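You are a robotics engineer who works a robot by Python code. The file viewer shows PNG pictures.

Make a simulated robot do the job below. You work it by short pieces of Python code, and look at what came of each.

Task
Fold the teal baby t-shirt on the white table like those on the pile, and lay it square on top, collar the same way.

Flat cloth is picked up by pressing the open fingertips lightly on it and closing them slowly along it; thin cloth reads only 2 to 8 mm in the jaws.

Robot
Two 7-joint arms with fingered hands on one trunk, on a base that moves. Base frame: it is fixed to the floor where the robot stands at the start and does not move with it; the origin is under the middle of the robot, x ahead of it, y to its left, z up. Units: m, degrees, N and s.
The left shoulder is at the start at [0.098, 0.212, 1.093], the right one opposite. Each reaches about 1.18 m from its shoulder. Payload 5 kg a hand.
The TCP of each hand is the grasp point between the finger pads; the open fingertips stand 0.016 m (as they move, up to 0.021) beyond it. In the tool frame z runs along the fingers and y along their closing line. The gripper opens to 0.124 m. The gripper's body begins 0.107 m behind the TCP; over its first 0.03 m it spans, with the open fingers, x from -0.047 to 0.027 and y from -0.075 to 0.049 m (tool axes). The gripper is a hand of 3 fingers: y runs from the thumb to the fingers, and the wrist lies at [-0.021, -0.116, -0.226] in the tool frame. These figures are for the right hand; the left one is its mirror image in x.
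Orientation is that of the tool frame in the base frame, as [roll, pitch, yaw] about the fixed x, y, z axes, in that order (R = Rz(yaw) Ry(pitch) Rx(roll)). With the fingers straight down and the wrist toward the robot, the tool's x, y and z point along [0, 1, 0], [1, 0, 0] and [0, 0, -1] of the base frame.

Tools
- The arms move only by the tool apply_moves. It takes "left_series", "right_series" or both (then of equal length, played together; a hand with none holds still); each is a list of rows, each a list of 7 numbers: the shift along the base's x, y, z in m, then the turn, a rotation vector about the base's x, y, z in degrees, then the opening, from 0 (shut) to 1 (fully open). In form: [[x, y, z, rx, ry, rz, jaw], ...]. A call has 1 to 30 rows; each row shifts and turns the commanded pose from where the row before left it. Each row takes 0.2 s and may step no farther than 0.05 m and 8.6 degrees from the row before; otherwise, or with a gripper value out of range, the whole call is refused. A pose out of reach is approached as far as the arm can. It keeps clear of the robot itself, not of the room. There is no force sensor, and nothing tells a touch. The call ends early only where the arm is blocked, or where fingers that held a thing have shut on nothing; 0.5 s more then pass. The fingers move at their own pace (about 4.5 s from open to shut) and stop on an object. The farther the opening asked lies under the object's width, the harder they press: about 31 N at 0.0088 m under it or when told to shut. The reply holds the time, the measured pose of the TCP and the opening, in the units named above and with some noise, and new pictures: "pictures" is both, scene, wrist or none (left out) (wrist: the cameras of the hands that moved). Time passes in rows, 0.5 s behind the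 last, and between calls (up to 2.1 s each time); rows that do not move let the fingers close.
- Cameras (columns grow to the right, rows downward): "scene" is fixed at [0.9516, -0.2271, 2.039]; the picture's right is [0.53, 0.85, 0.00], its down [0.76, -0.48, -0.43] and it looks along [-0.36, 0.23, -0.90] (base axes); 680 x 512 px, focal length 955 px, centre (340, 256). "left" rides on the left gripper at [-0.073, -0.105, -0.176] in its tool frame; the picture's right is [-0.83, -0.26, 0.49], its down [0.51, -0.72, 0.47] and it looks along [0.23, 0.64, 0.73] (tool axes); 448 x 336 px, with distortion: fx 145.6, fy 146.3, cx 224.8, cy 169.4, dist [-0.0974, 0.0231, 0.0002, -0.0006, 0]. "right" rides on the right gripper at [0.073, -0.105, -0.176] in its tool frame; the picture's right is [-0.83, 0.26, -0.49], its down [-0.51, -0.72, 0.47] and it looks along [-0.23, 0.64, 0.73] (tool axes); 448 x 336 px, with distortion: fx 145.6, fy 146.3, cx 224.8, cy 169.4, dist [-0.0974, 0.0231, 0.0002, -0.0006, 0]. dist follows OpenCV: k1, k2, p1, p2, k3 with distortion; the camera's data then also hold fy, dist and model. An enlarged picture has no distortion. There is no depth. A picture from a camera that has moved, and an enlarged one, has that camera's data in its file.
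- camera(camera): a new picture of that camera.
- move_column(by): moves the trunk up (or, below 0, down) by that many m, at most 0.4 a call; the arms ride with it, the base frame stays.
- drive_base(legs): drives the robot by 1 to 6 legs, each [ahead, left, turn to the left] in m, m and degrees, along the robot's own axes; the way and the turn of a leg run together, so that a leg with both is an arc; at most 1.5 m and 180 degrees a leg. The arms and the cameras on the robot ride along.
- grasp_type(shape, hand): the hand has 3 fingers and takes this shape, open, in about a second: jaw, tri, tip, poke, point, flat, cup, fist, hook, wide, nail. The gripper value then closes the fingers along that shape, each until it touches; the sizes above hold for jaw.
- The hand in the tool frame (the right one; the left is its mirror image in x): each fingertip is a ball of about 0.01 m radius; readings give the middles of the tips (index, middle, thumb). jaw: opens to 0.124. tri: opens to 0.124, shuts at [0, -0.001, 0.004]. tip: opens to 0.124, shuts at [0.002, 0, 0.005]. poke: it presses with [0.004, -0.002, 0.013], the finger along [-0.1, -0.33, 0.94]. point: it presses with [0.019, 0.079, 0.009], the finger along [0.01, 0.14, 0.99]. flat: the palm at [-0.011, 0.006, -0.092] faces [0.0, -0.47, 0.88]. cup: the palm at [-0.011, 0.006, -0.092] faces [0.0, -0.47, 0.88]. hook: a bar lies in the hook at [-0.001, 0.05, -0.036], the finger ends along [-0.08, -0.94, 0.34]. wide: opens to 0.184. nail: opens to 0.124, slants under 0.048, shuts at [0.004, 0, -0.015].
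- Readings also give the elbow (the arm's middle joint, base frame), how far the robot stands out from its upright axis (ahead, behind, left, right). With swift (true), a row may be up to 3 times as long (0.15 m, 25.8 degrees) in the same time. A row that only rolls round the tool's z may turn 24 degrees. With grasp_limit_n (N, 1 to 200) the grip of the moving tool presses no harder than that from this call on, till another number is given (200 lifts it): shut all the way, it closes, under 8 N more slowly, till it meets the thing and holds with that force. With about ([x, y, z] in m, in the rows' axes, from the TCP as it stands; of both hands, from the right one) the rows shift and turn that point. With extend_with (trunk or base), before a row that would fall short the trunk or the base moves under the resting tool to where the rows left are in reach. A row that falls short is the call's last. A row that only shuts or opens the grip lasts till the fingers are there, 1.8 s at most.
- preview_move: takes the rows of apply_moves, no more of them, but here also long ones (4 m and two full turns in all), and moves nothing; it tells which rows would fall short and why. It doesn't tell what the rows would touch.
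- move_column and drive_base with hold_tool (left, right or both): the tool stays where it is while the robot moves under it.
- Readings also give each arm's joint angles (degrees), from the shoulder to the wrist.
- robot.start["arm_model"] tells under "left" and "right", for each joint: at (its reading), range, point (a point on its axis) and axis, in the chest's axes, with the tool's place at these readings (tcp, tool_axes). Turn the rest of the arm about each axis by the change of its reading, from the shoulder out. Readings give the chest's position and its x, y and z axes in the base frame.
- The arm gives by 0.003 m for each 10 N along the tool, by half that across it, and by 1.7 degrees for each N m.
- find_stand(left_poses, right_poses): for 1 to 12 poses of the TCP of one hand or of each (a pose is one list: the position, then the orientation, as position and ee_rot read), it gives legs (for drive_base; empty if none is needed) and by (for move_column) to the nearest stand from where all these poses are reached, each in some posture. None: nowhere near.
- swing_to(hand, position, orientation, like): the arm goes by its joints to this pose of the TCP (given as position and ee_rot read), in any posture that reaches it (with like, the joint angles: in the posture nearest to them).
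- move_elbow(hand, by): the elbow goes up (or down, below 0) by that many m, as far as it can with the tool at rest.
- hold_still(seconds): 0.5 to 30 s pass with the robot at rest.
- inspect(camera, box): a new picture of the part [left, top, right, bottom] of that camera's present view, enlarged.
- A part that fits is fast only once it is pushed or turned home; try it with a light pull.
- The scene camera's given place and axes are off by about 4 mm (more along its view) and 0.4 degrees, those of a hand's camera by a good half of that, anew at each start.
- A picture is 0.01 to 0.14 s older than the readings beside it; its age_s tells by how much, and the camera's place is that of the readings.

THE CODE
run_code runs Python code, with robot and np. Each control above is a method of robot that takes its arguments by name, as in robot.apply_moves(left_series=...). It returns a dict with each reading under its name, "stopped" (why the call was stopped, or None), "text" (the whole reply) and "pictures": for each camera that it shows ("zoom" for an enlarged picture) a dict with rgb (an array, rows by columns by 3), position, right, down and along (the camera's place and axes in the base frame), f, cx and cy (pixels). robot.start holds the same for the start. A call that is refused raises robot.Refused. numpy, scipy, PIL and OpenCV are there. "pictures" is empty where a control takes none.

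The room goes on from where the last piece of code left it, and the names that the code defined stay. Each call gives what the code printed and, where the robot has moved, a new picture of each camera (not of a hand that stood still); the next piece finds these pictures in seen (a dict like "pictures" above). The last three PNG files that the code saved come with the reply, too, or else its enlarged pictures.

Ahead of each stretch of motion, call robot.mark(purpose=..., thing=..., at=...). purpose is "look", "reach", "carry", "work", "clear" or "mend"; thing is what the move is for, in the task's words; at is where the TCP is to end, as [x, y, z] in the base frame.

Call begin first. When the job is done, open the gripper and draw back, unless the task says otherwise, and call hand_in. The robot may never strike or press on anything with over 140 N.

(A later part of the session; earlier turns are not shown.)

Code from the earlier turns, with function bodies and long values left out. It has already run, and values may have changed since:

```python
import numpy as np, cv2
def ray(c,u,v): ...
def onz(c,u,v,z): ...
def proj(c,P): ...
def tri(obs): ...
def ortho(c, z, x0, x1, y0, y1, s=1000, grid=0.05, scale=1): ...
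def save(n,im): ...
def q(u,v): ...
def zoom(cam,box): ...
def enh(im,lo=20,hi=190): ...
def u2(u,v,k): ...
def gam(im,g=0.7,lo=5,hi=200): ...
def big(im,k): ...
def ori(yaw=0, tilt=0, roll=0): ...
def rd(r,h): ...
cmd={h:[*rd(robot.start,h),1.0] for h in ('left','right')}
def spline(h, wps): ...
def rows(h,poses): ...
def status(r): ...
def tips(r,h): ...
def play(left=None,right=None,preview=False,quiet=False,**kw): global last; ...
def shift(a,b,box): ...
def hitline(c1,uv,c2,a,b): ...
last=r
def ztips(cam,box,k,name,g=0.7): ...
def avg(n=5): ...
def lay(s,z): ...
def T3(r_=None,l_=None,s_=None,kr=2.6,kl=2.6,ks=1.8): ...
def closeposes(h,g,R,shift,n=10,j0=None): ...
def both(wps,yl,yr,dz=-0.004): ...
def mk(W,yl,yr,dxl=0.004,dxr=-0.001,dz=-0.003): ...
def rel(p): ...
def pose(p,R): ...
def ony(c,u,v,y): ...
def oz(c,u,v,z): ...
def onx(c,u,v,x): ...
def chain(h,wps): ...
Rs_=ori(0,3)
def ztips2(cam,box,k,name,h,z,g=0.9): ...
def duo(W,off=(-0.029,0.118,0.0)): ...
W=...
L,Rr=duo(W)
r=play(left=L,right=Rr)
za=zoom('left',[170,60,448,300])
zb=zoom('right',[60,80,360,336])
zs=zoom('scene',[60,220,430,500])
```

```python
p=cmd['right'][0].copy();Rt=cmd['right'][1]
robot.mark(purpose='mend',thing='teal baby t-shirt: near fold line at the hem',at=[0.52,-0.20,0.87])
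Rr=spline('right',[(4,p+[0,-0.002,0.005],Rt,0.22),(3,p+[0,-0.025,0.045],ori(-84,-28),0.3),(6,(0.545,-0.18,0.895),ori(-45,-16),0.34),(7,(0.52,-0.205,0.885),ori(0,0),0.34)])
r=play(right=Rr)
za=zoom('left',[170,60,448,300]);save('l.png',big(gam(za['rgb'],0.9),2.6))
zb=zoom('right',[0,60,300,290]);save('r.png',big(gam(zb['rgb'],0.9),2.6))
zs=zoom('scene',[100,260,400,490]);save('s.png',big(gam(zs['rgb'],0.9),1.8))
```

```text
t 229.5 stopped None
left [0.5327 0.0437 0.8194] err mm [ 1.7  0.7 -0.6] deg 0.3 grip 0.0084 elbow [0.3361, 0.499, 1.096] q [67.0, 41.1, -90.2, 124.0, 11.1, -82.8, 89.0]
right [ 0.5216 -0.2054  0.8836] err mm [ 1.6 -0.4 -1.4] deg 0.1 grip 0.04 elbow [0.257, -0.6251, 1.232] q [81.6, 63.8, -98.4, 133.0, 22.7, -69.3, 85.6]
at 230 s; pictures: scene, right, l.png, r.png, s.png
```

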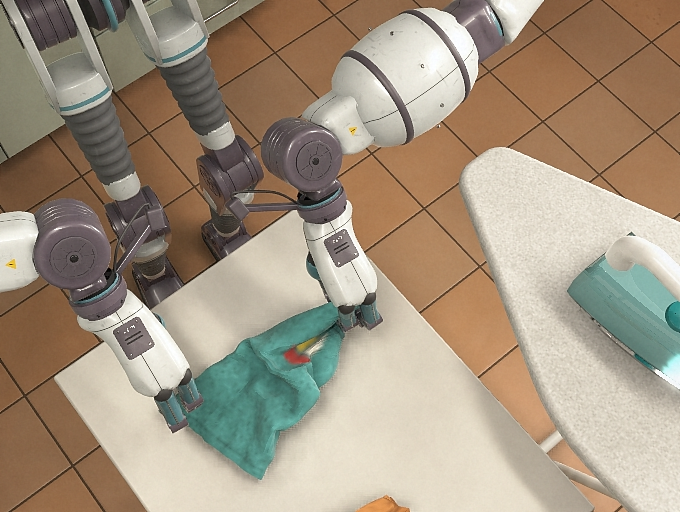

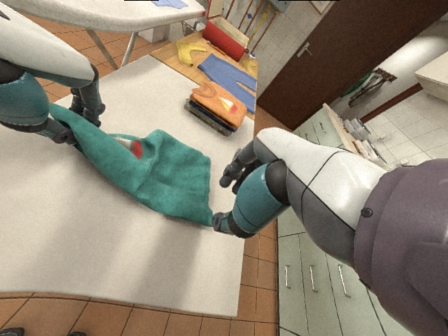

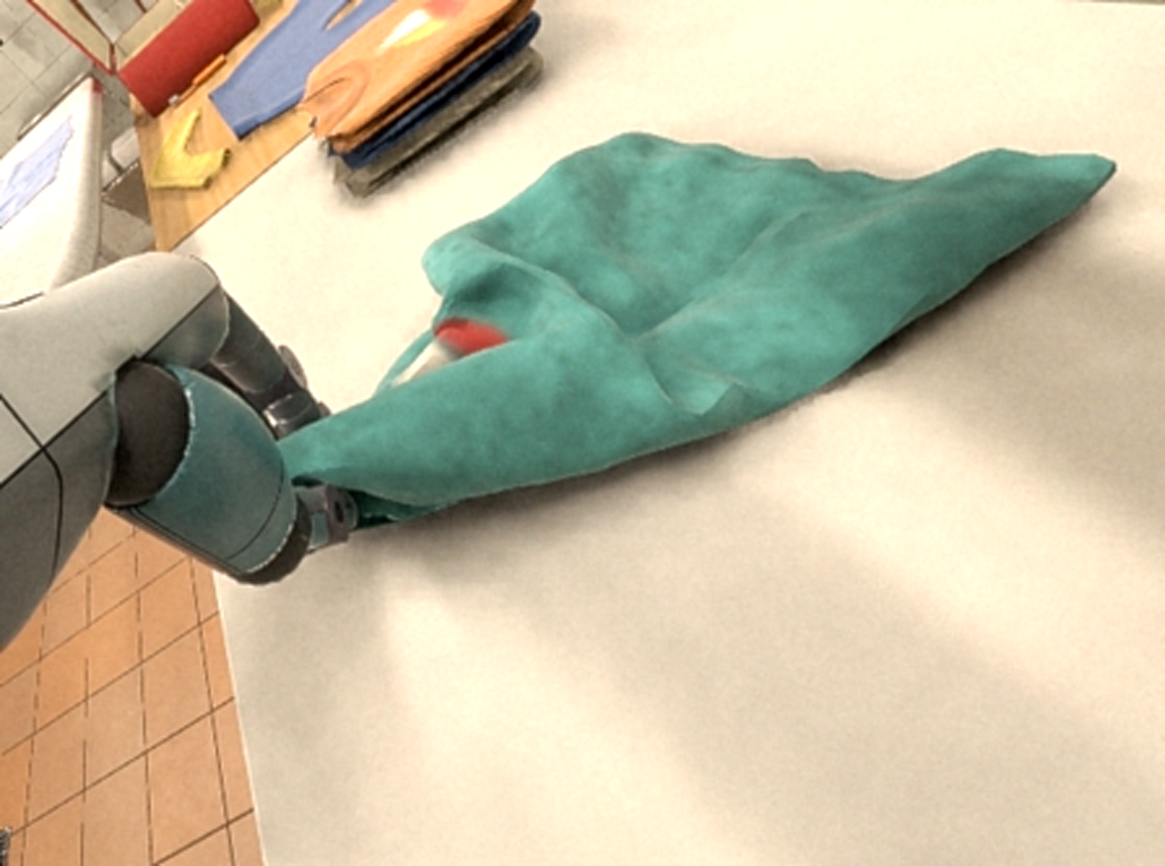

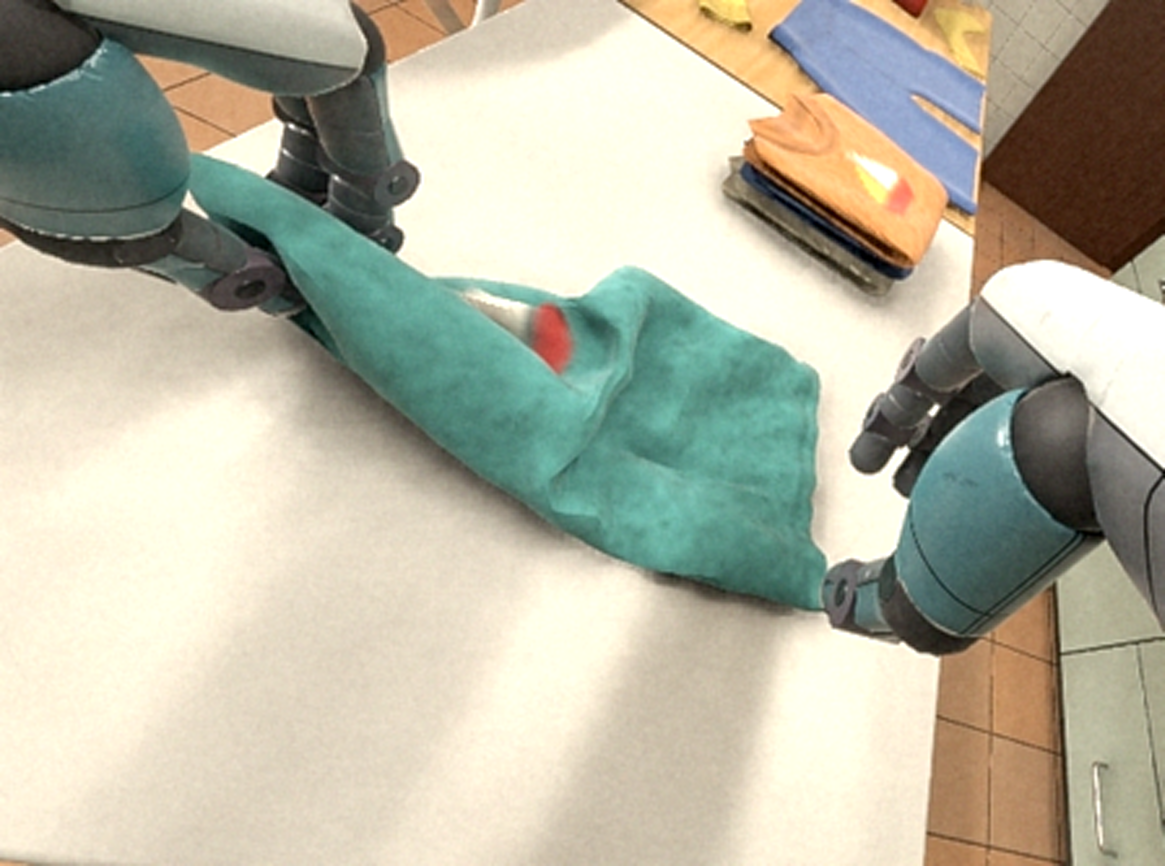

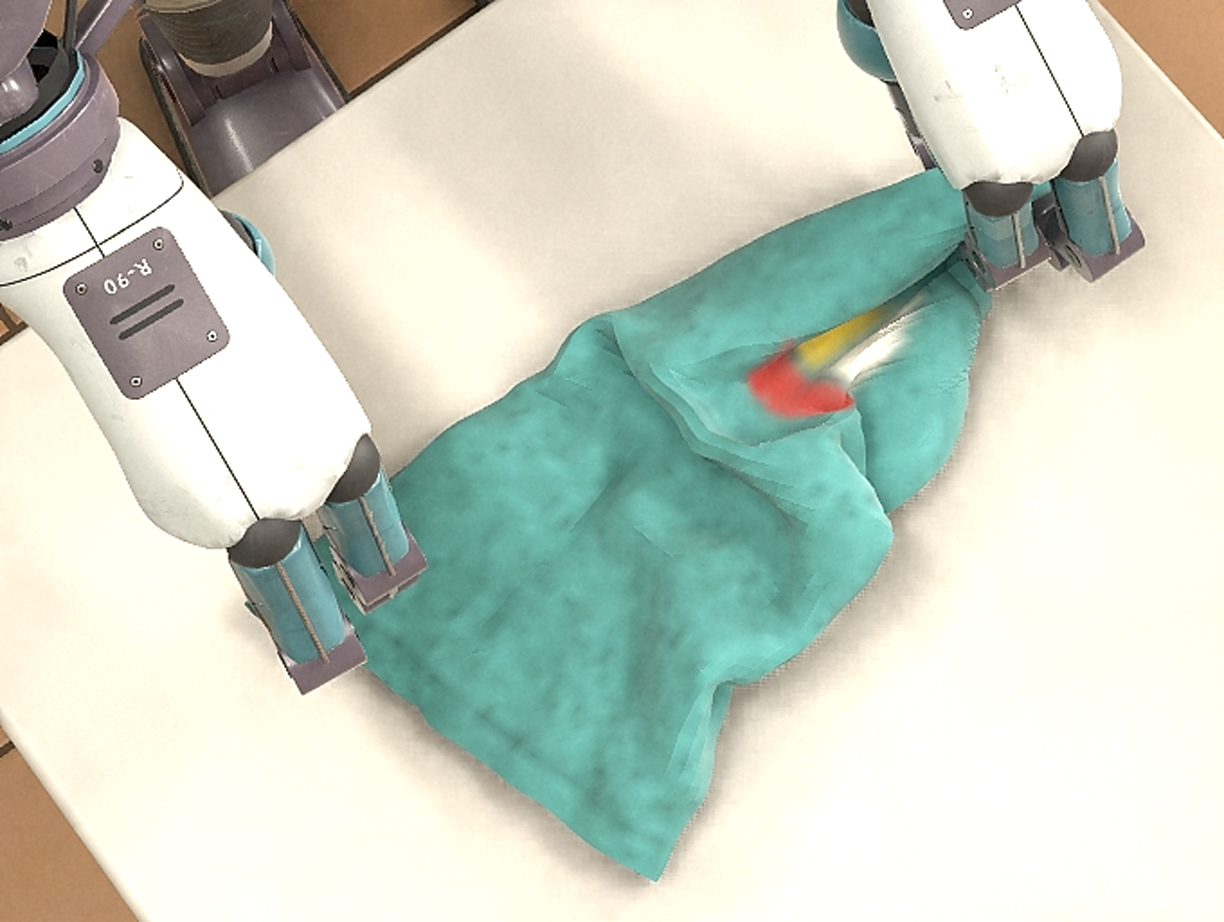

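```python
z1=zoom('left',[390,85,448,130]);z2=zoom('right',[165,190,235,242])
save('c.png',np.hstack([big(gam(z1['rgb'],0.7),1.8),big(gam(z2['rgb'],0.7),1.8)]))
z3=zoom('scene',[150,380,290,485]);save('s.png',big(gam(z3['rgb'],0.9),1.8))
A=(0.44,0.70,-0.28,0.10)
save('o_s.png',np.vstack([ortho(zs,0.79,*A,2500,grid=0.02),ortho(zb,0.79,*A,2500,grid=0.02)]))
print('near hem corner',T3((822,611),(1114,165),(246,604)))
print('far hem corner',T3((815,370),(640,133),(657,880)))
```

```text
near hem corner (array([ 0.5116, -0.235 ,  0.7932]), [0.0048, 0.0036, 0.0022])
far hem corner (array([ 0.6597, -0.1729,  0.7901]), [0.003, 0.0093, 0.0075])
at 230 s; pictures: c.png, s.png, o_s.png
```

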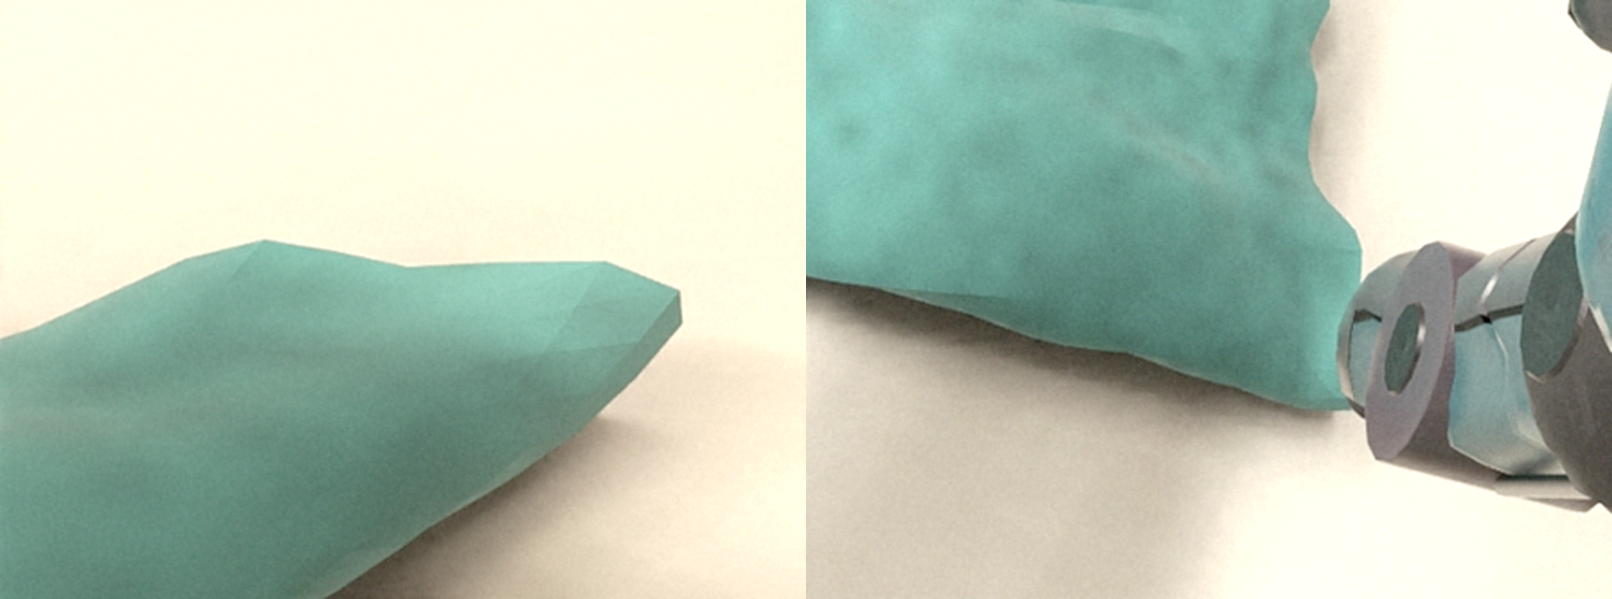

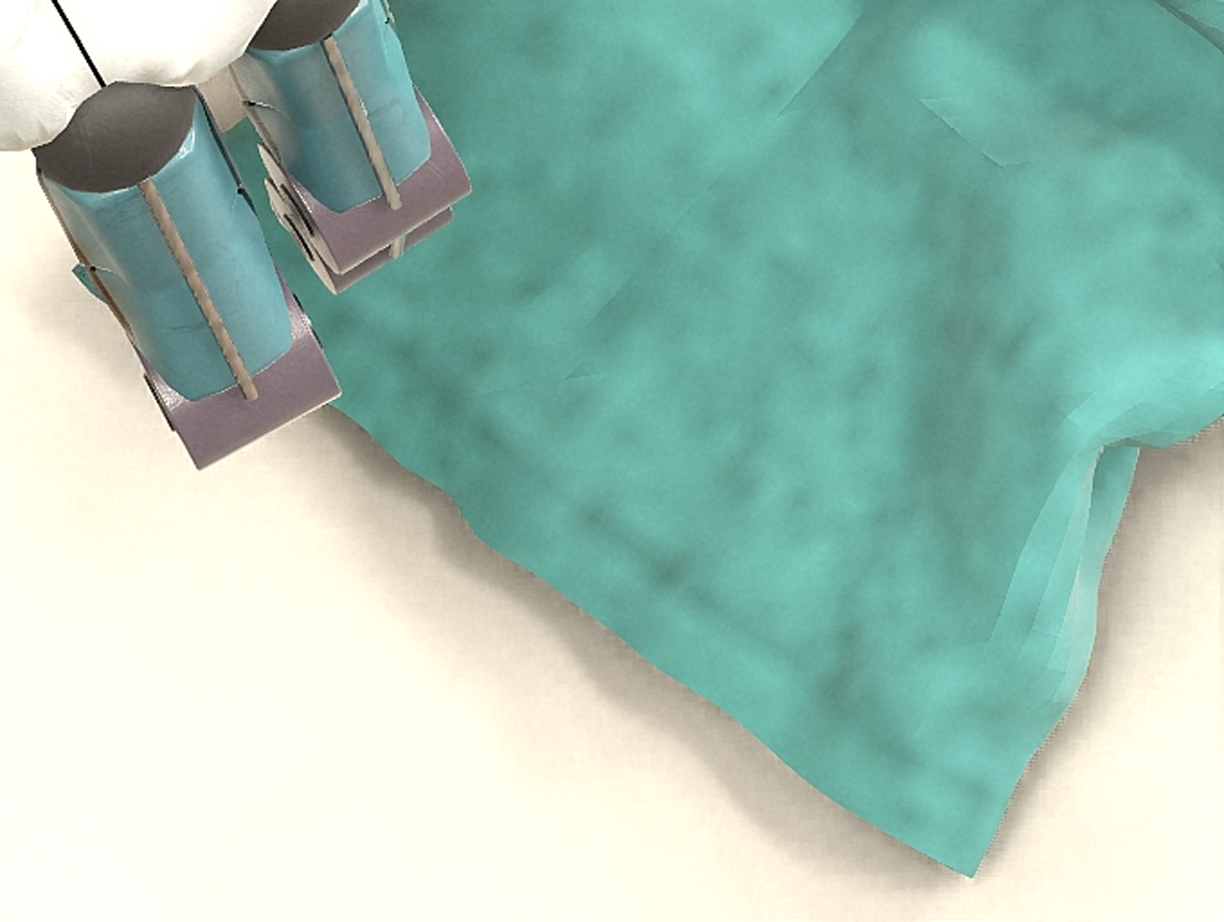

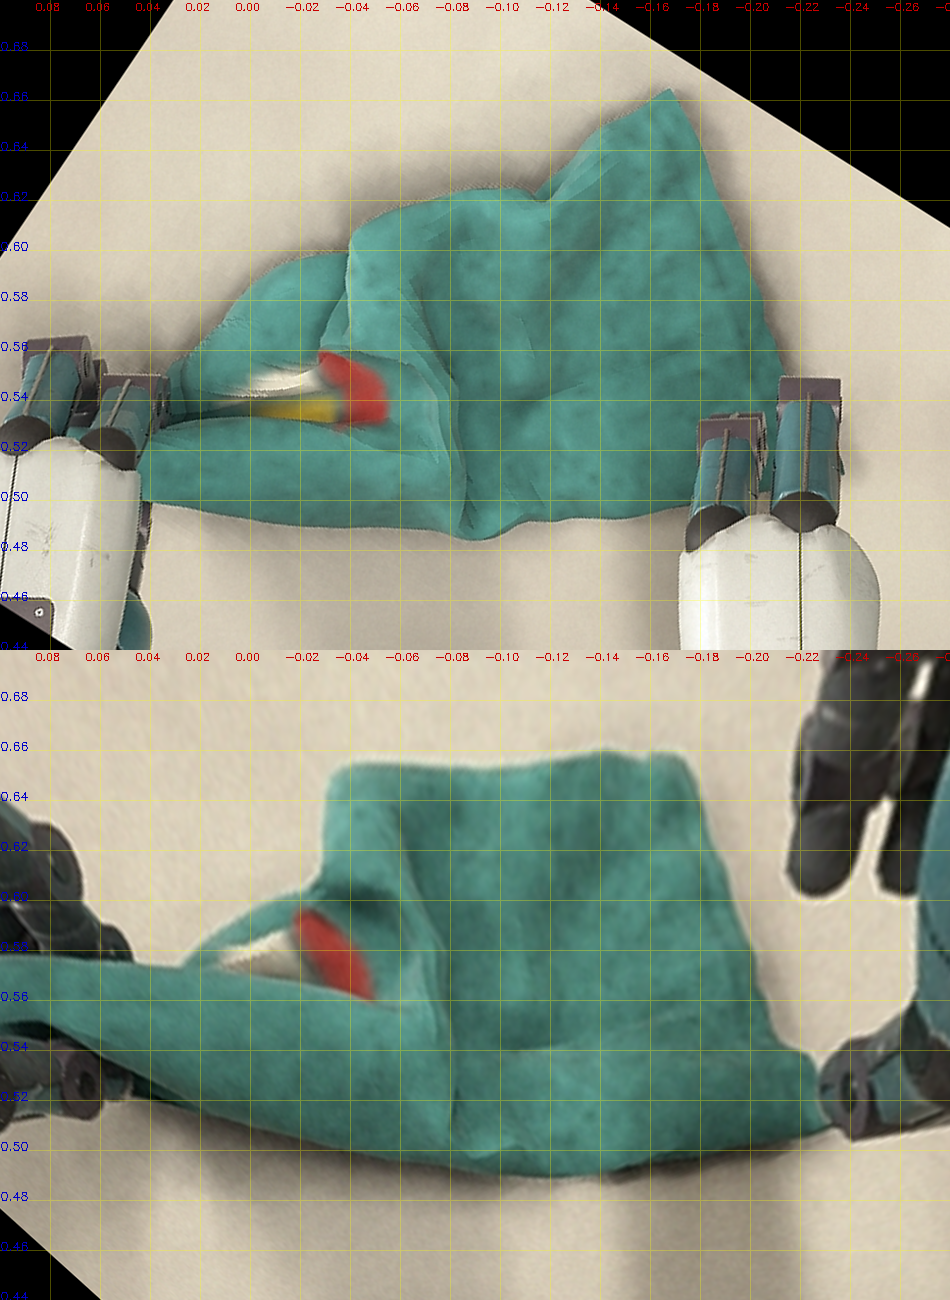

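```python
Rh=ori(19,1.5);gh=np.array([0.527,-0.187,0.7948])
Rr=spline('right',[(4,gh+[0,0,0.03],Rh,0.32),(3,gh+[0,0,0.005],Rh,0.32),(2,gh,Rh,0.32)])
r=play(right=Rr)
print(tips(last,'right'))
za=ztips2('left',[320,70,448,170],2.6,'l.png','right',0.786)
zb=ztips2('right',[130,140,300,290],2.6,'r.png','right',0.786)
```

```text
t 231.6 stopped None
left [0.5325 0.0436 0.8197] err mm [ 1.5  0.6 -0.3] deg 0.3 grip 0.0084 elbow [0.3361, 0.499, 1.0969] q [67.0, 41.1, -90.2, 123.9, 11.1, -82.7, 89.0]
right [ 0.5294 -0.1868  0.7953] err mm [2.4 0.2 0.5] deg 0.3 grip 0.0392 elbow [0.2608, -0.6141, 1.205] q [76.9, 61.3, -102.8, 123.1, 15.0, -49.0, 73.4]
[[ 0.5539 -0.1685  0.7909]
 [ 0.563  -0.1919  0.7909]
 [ 0.5009 -0.1967  0.7906]]
at 232 s; pictures: scene, right, l.png, r.png
```

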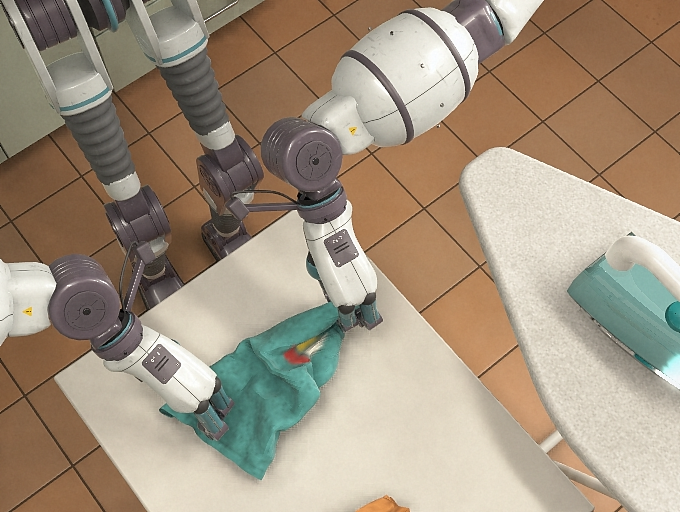

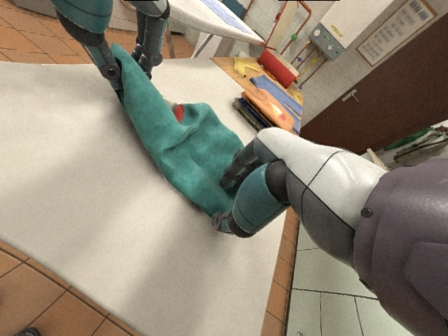

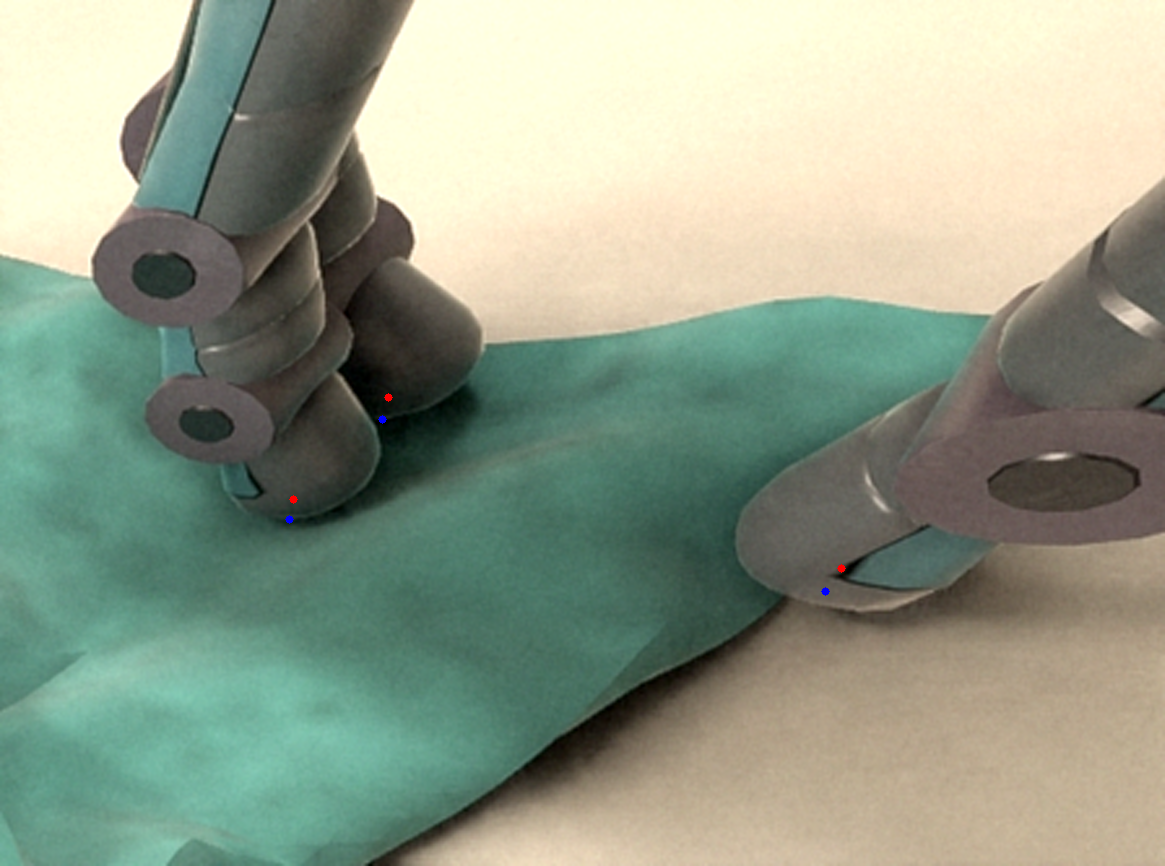

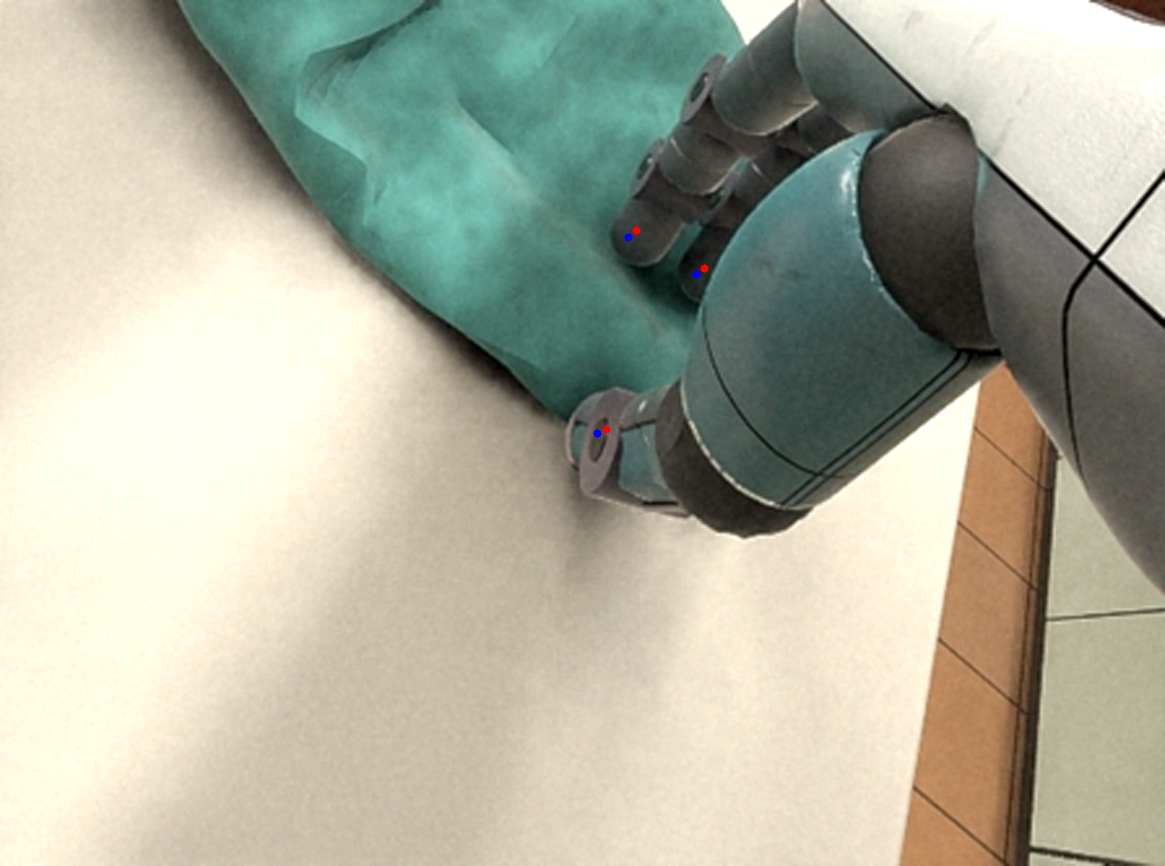

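```python
r=play(right=closeposes('right',gh-[0,0,0.001],Rh,0.008,n=9),grasp_limit_n=10)
za=zoom('left',[320,70,448,170]);save('l.png',big(gam(za['rgb'],0.9),2.6))
zs=zoom('scene',[100,260,400,490]);save('s.png',big(gam(zs['rgb'],0.9),1.8))
```

```text
t 235.0 stopped None
left [0.5325 0.0435 0.8194] err mm [ 1.5  0.5 -0.6] deg 0.3 grip 0.0084 elbow [0.3351, 0.499, 1.0981] q [66.8, 41.1, -90.3, 123.8, 11.1, -82.6, 89.0]
right [ 0.536  -0.1847  0.7938] err mm [ 1.4 -0.3  0. ] deg 0.3 grip 0.0084 elbow [0.267, -0.6109, 1.206] q [77.5, 60.5, -103.5, 122.2, 15.0, -48.6, 73.9]
at 235 s; pictures: scene, right, l.png, s.png
```

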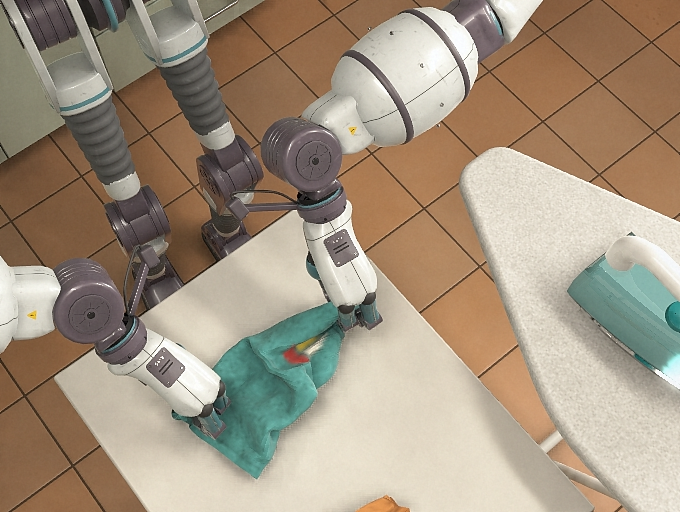

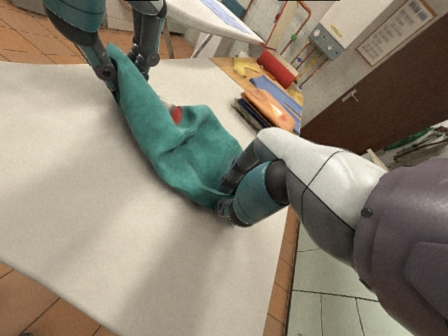

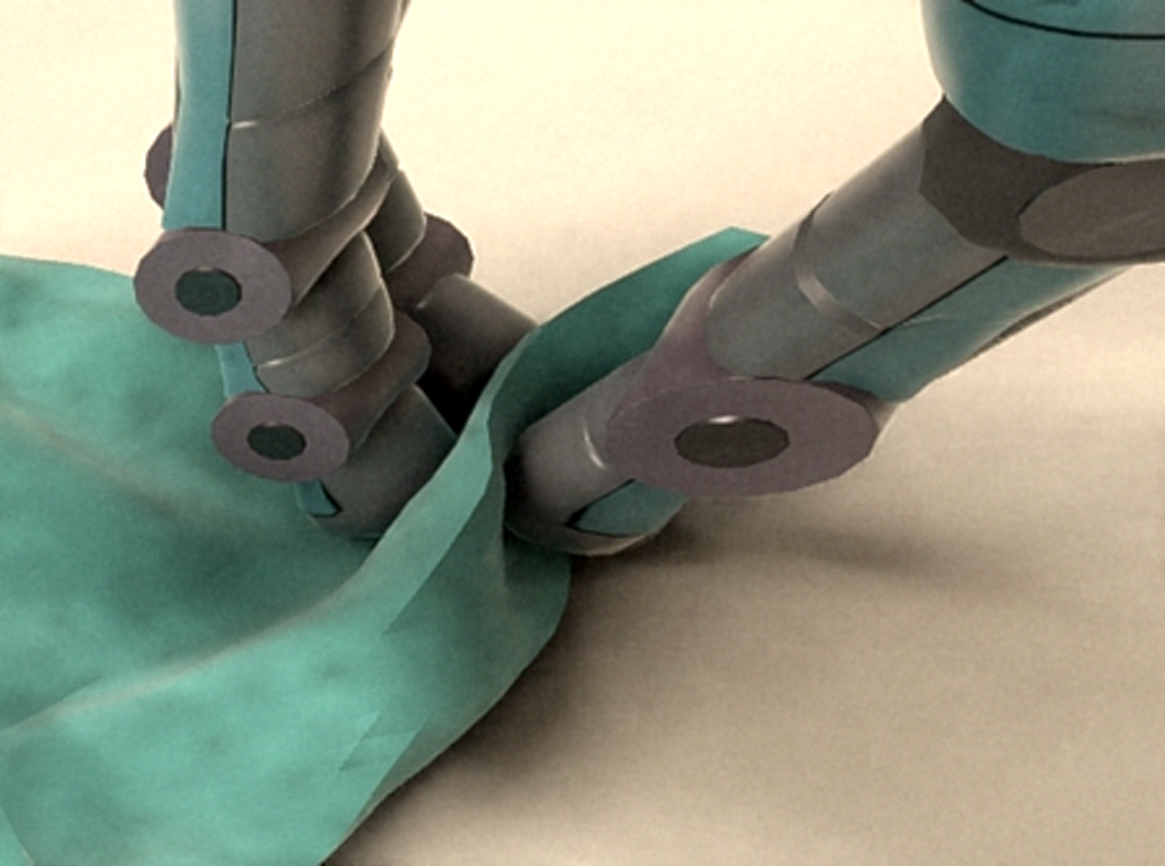

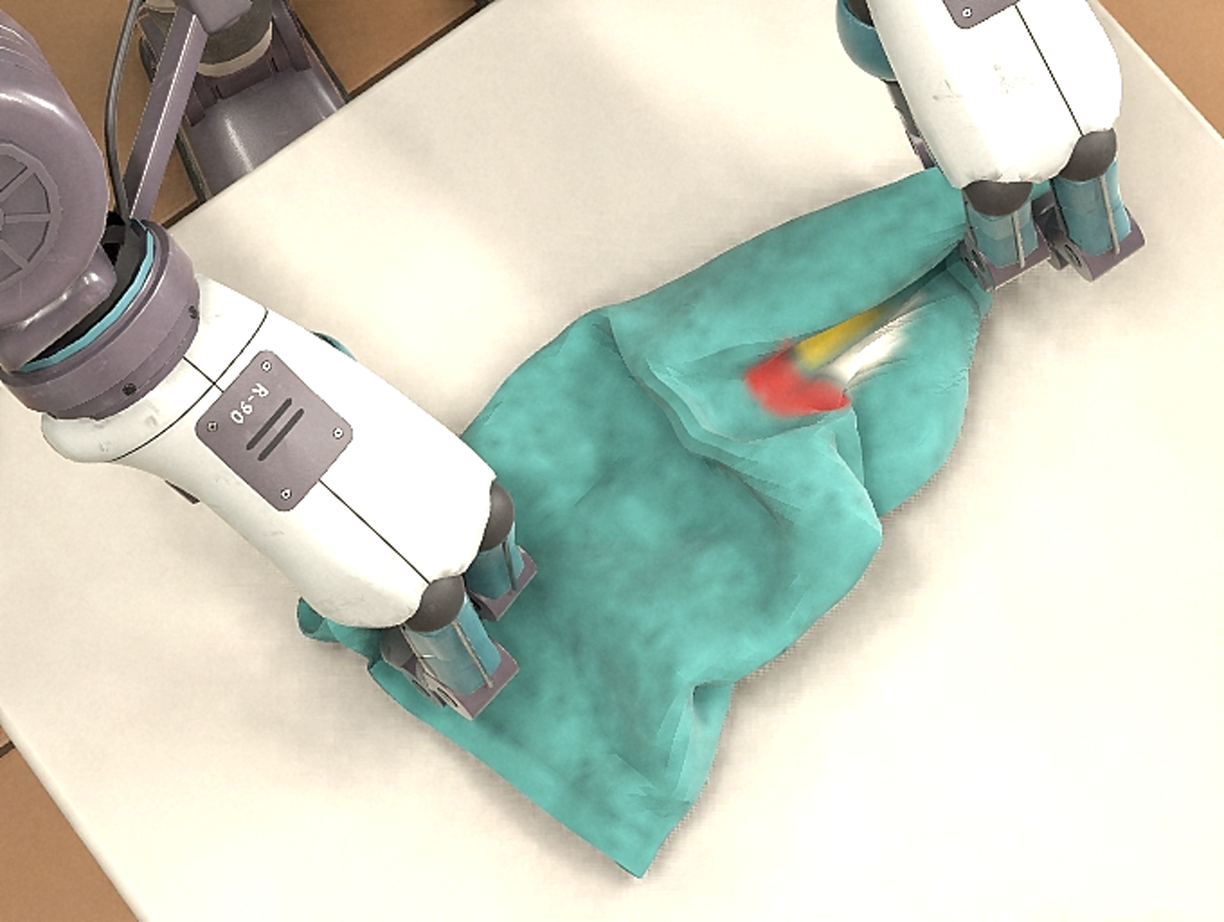

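```python
robot.mark(purpose='mend',thing='teal baby t-shirt: hang it from the near fold line',at=[0.68,-0.212,1.116])
L=spline('left',[(4,(0.55,0.04,0.88),Rs_,0),(5,(0.61,0.034,0.99),Rs_,0),(6,(0.68,0.03,1.11),Rs_,0)])
Rr=spline('right',[(4,(0.55,-0.195,0.875),ori(10,2),0),(5,(0.61,-0.206,0.99),ori(4,2),0),(6,(0.68,-0.212,1.116),ori(2,2),0)])
r=play(left=L,right=Rr)
zb=zoom('right',[0,60,260,255]);save('r.png',big(gam(zb['rgb'],0.7),2.6))
za=zoom('left',[190,70,448,264]);save('l.png',big(gam(za['rgb'],0.7),2.6))
zs=zoom('scene',[170,280,470,512]);save('s.png',big(gam(zs['rgb'],0.8),1.8))
```

```text
t 239.1 stopped None
left [0.6811 0.0306 1.1096] err mm [ 1.1  0.6 -0.4] deg 0.1 grip 0.0084 elbow [0.43, 0.4691, 1.2409] q [90.6, 36.5, -73.4, 117.3, 43.4, -91.7, 73.3]
right [ 0.6816 -0.212   1.1152] err mm [ 1.6 -0.  -0.8] deg 0.1 grip 0.0072 elbow [0.3111, -0.6049, 1.3301] q [104.0, 59.4, -87.9, 120.1, 54.9, -71.5, 64.1]
at 240 s; pictures: scene, right, left, r.png, l.png, s.png
```

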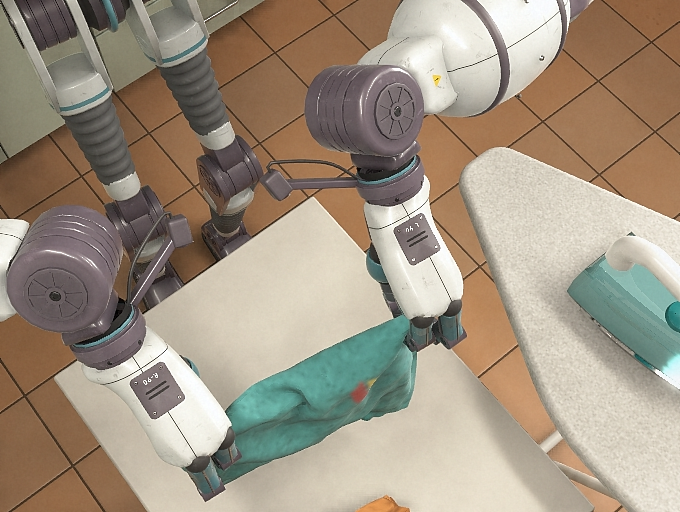

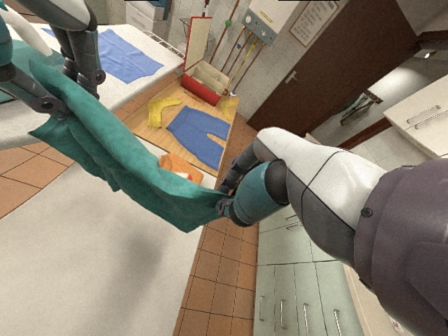

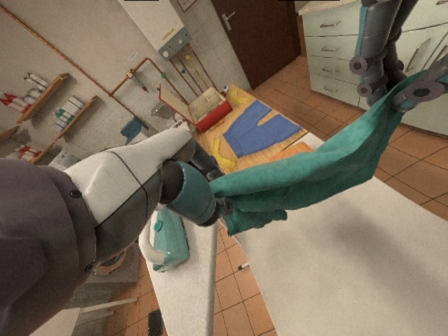

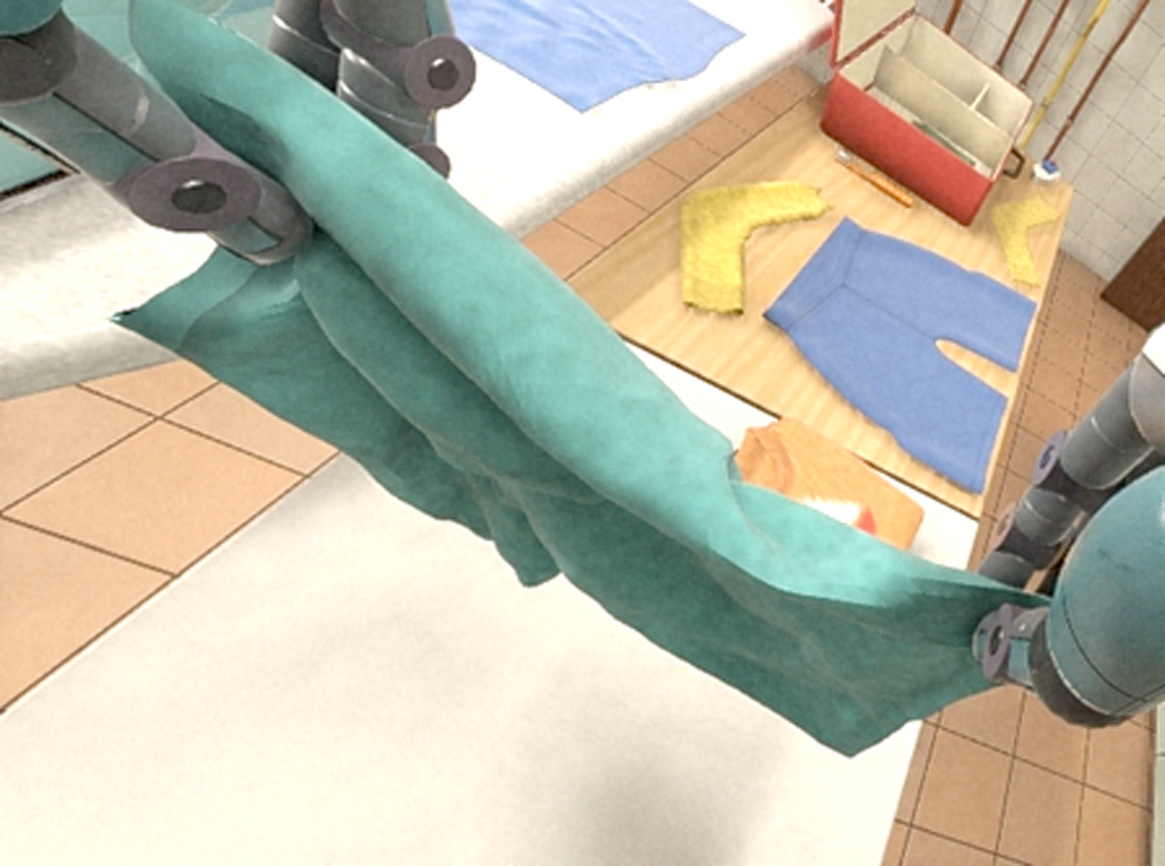

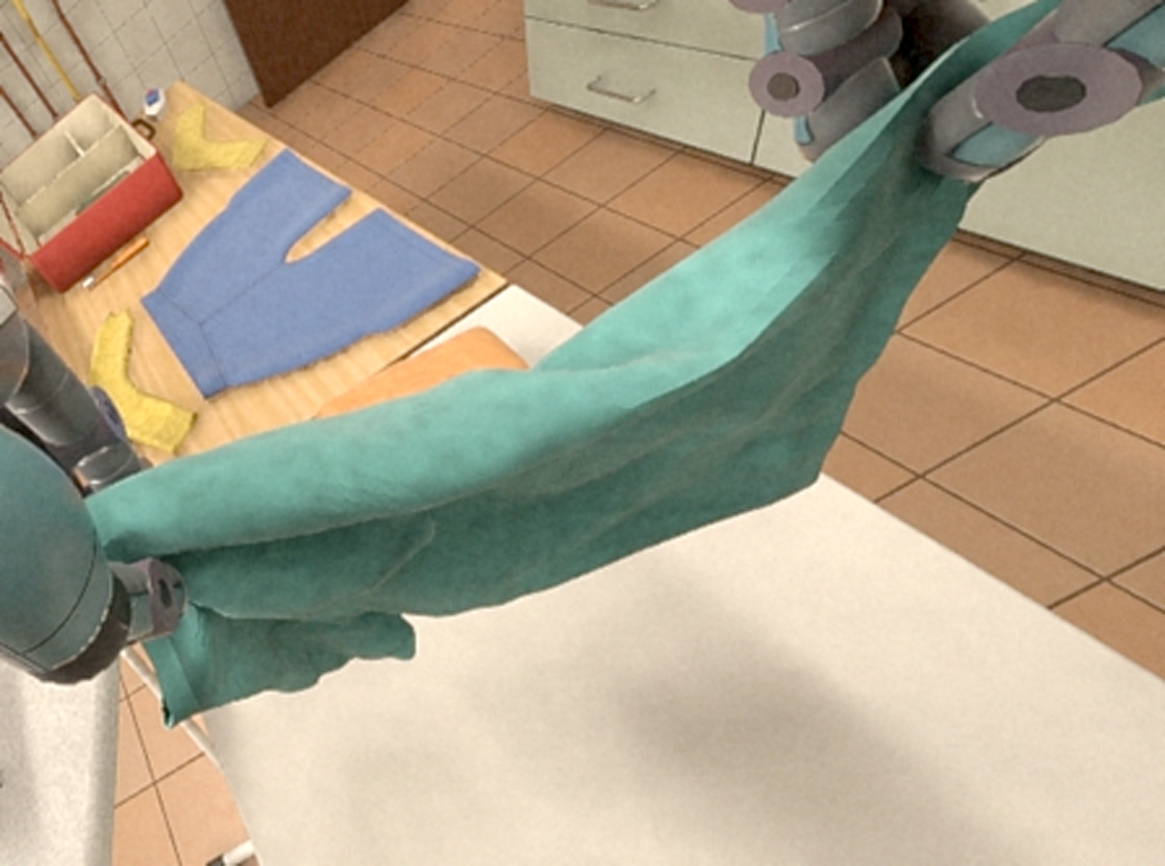

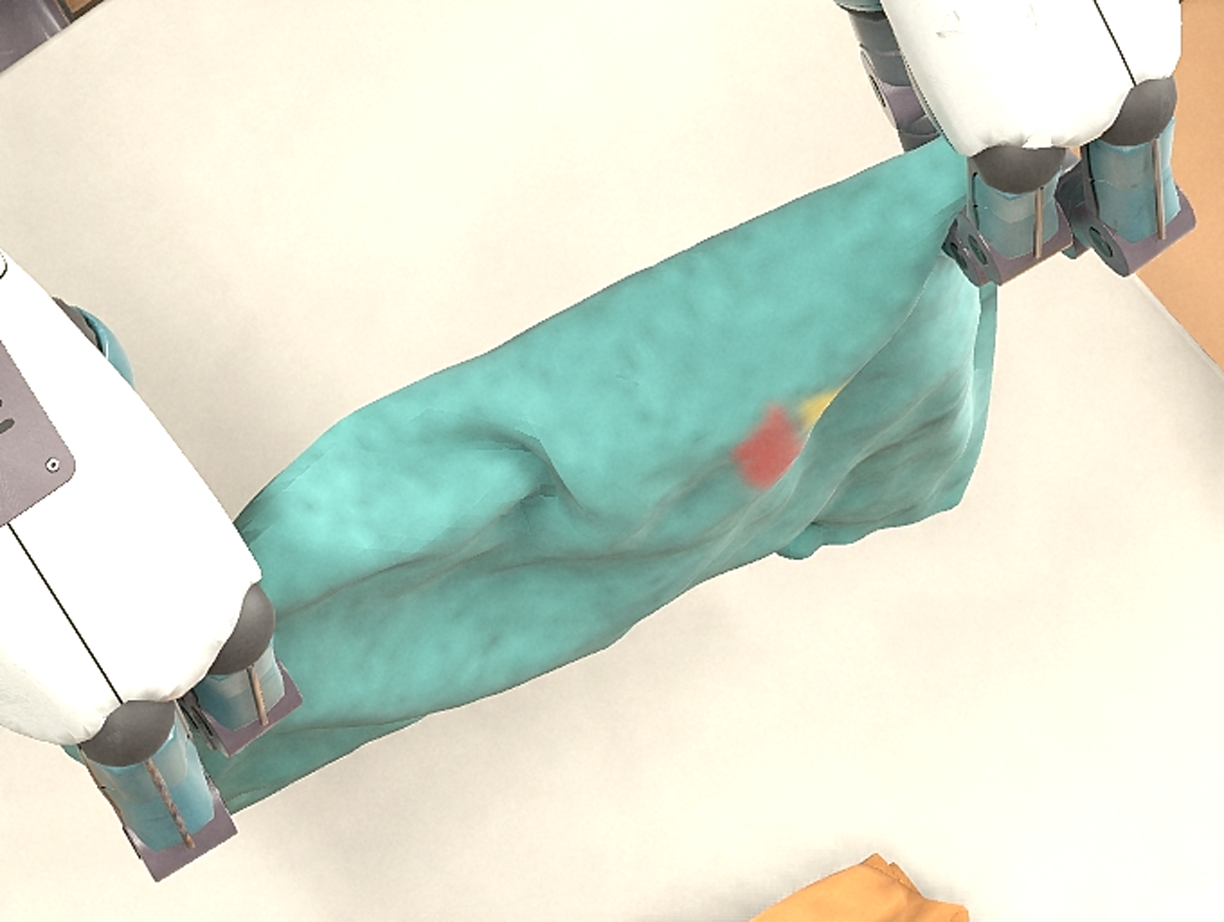

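```python
print('far hem',T3((850,755),(818,485)))
print('far collar tip',T3((113,320),(170,725)))
print('far cuff',T3((530,585),(412,655)),T3((530,585),(412,655),(800,557)))
print('kink',T3((733,455),(527,370),(535,440)))
print('bulge',T3((790,595),(735,355)))
print('ridge top',[onx(zb,*u2(135,10,2.6),x) for x in (0.66,0.67,0.68)])
print('sh',T3((400,500),(300,690),(960,505)))
print('armpit',T3((560,573),(440,615)))
```

```text
far hem (array([ 0.6652, -0.2172,  0.9347]), [0.0004, 0.0004])
far collar tip (array([0.6477, 0.0615, 1.0558]), [0.0004, 0.0004])
far cuff (array([ 0.6787, -0.0259,  0.905 ]), [0.0015, 0.0015]) (array([ 0.6887, -0.021 ,  0.8743]), [0.0052, 0.0035, 0.0023])
kink (array([ 0.6807, -0.1044,  1.1076]), [0.0014, 0.0022, 0.0011])
bulge (array([ 0.6522, -0.1435,  1.1055]), [0.0012, 0.0012])
ridge top [array([0.66 , 0.015, 1.169]), array([0.67 , 0.033, 1.157]), array([0.68 , 0.05 , 1.144])]
sh (array([0.6971, 0.0449, 0.882 ]), [0.0153, 0.0026, 0.0178])
armpit (array([ 0.6726, -0.0493,  0.963 ]), [0.0014, 0.0014])
at 240 s; pictures: none, as the robot has not moved
```

```python
W=[(4,0.72,0.275,6,0),(4,0.675,0.21,16,0),(3,0.62,0.148,25,0),(3,0.565,0.10,33,0),(3,0.515,0.07,36,0),(3,0.48,0.044,36,0),(2,0.46,0.032,37,0),(3,0.44,0.028,38,0)]
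dl=[(0.0,-0.025),(0.012,-0.022),(0.02,-0.015),(0.026,-0.008),(0.028,0.0),(0.028,0.004),(0.028,0.006),(0.028,0.006)]
L=spline('left',[(n,(x+dx,0.034,0.782+h+dz),ori(0,t),0) for (n,x,h,t,j),(dx,dz) in zip(W,dl)])
Rr=spline('right',[(n,(x,-0.213,0.779+h),ori(0,t),0) for n,x,h,t,j in W])
r=play(left=L,right=Rr,preview=True)
assert 'every row' in r['text']
robot.mark(purpose='work',thing='teal baby t-shirt: fold the near side under',at=[0.44,-0.213,0.807])
r=play(left=L,right=Rr)
zs=zoom('scene',[60,200,430,490]);save('s.png',big(gam(zs['rgb'],0.8),1.8))
zb=zoom('right',[0,60,260,255]);save('r.png',big(gam(zb['rgb'],0.6),2.6))
za=zoom('left',[190,70,448,264]);save('l.png',big(gam(za['rgb'],0.6),2.6))
```

```text
left rows 25 max step 0.026 3.1
right rows 25 max step 0.029 3.1
every row is in reach
left fingertips at the last pose, as now bent (base frame): [[0.483, 0.027, 0.819], [0.48, 0.051, 0.819], [0.464, 0.034, 0.808]]
right fingertips at the last pose, as now bent (base frame): [[0.453, -0.205, 0.81], [0.454, -0.228, 0.81], [0.435, -0.213, 0.797]]
t 245.2 stopped None
left [0.4694 0.0347 0.8146] err mm [ 1.4  0.7 -1.4] deg 0.3 grip 0.0084 elbow [0.2711, 0.486, 1.0221] q [53.6, 39.1, -103.2, 125.0, -45.0, -93.9, 100.9]
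right [ 0.4418 -0.2134  0.8057] err mm [ 1.8 -0.4 -1.3] deg 0.3 grip 0.0056 elbow [0.1841, -0.619, 1.132] q [53.8, 62.2, -107.9, 129.2, -52.8, -81.7, 114.0]
at 245 s; pictures: scene, right, left, s.png, r.png, l.png
```

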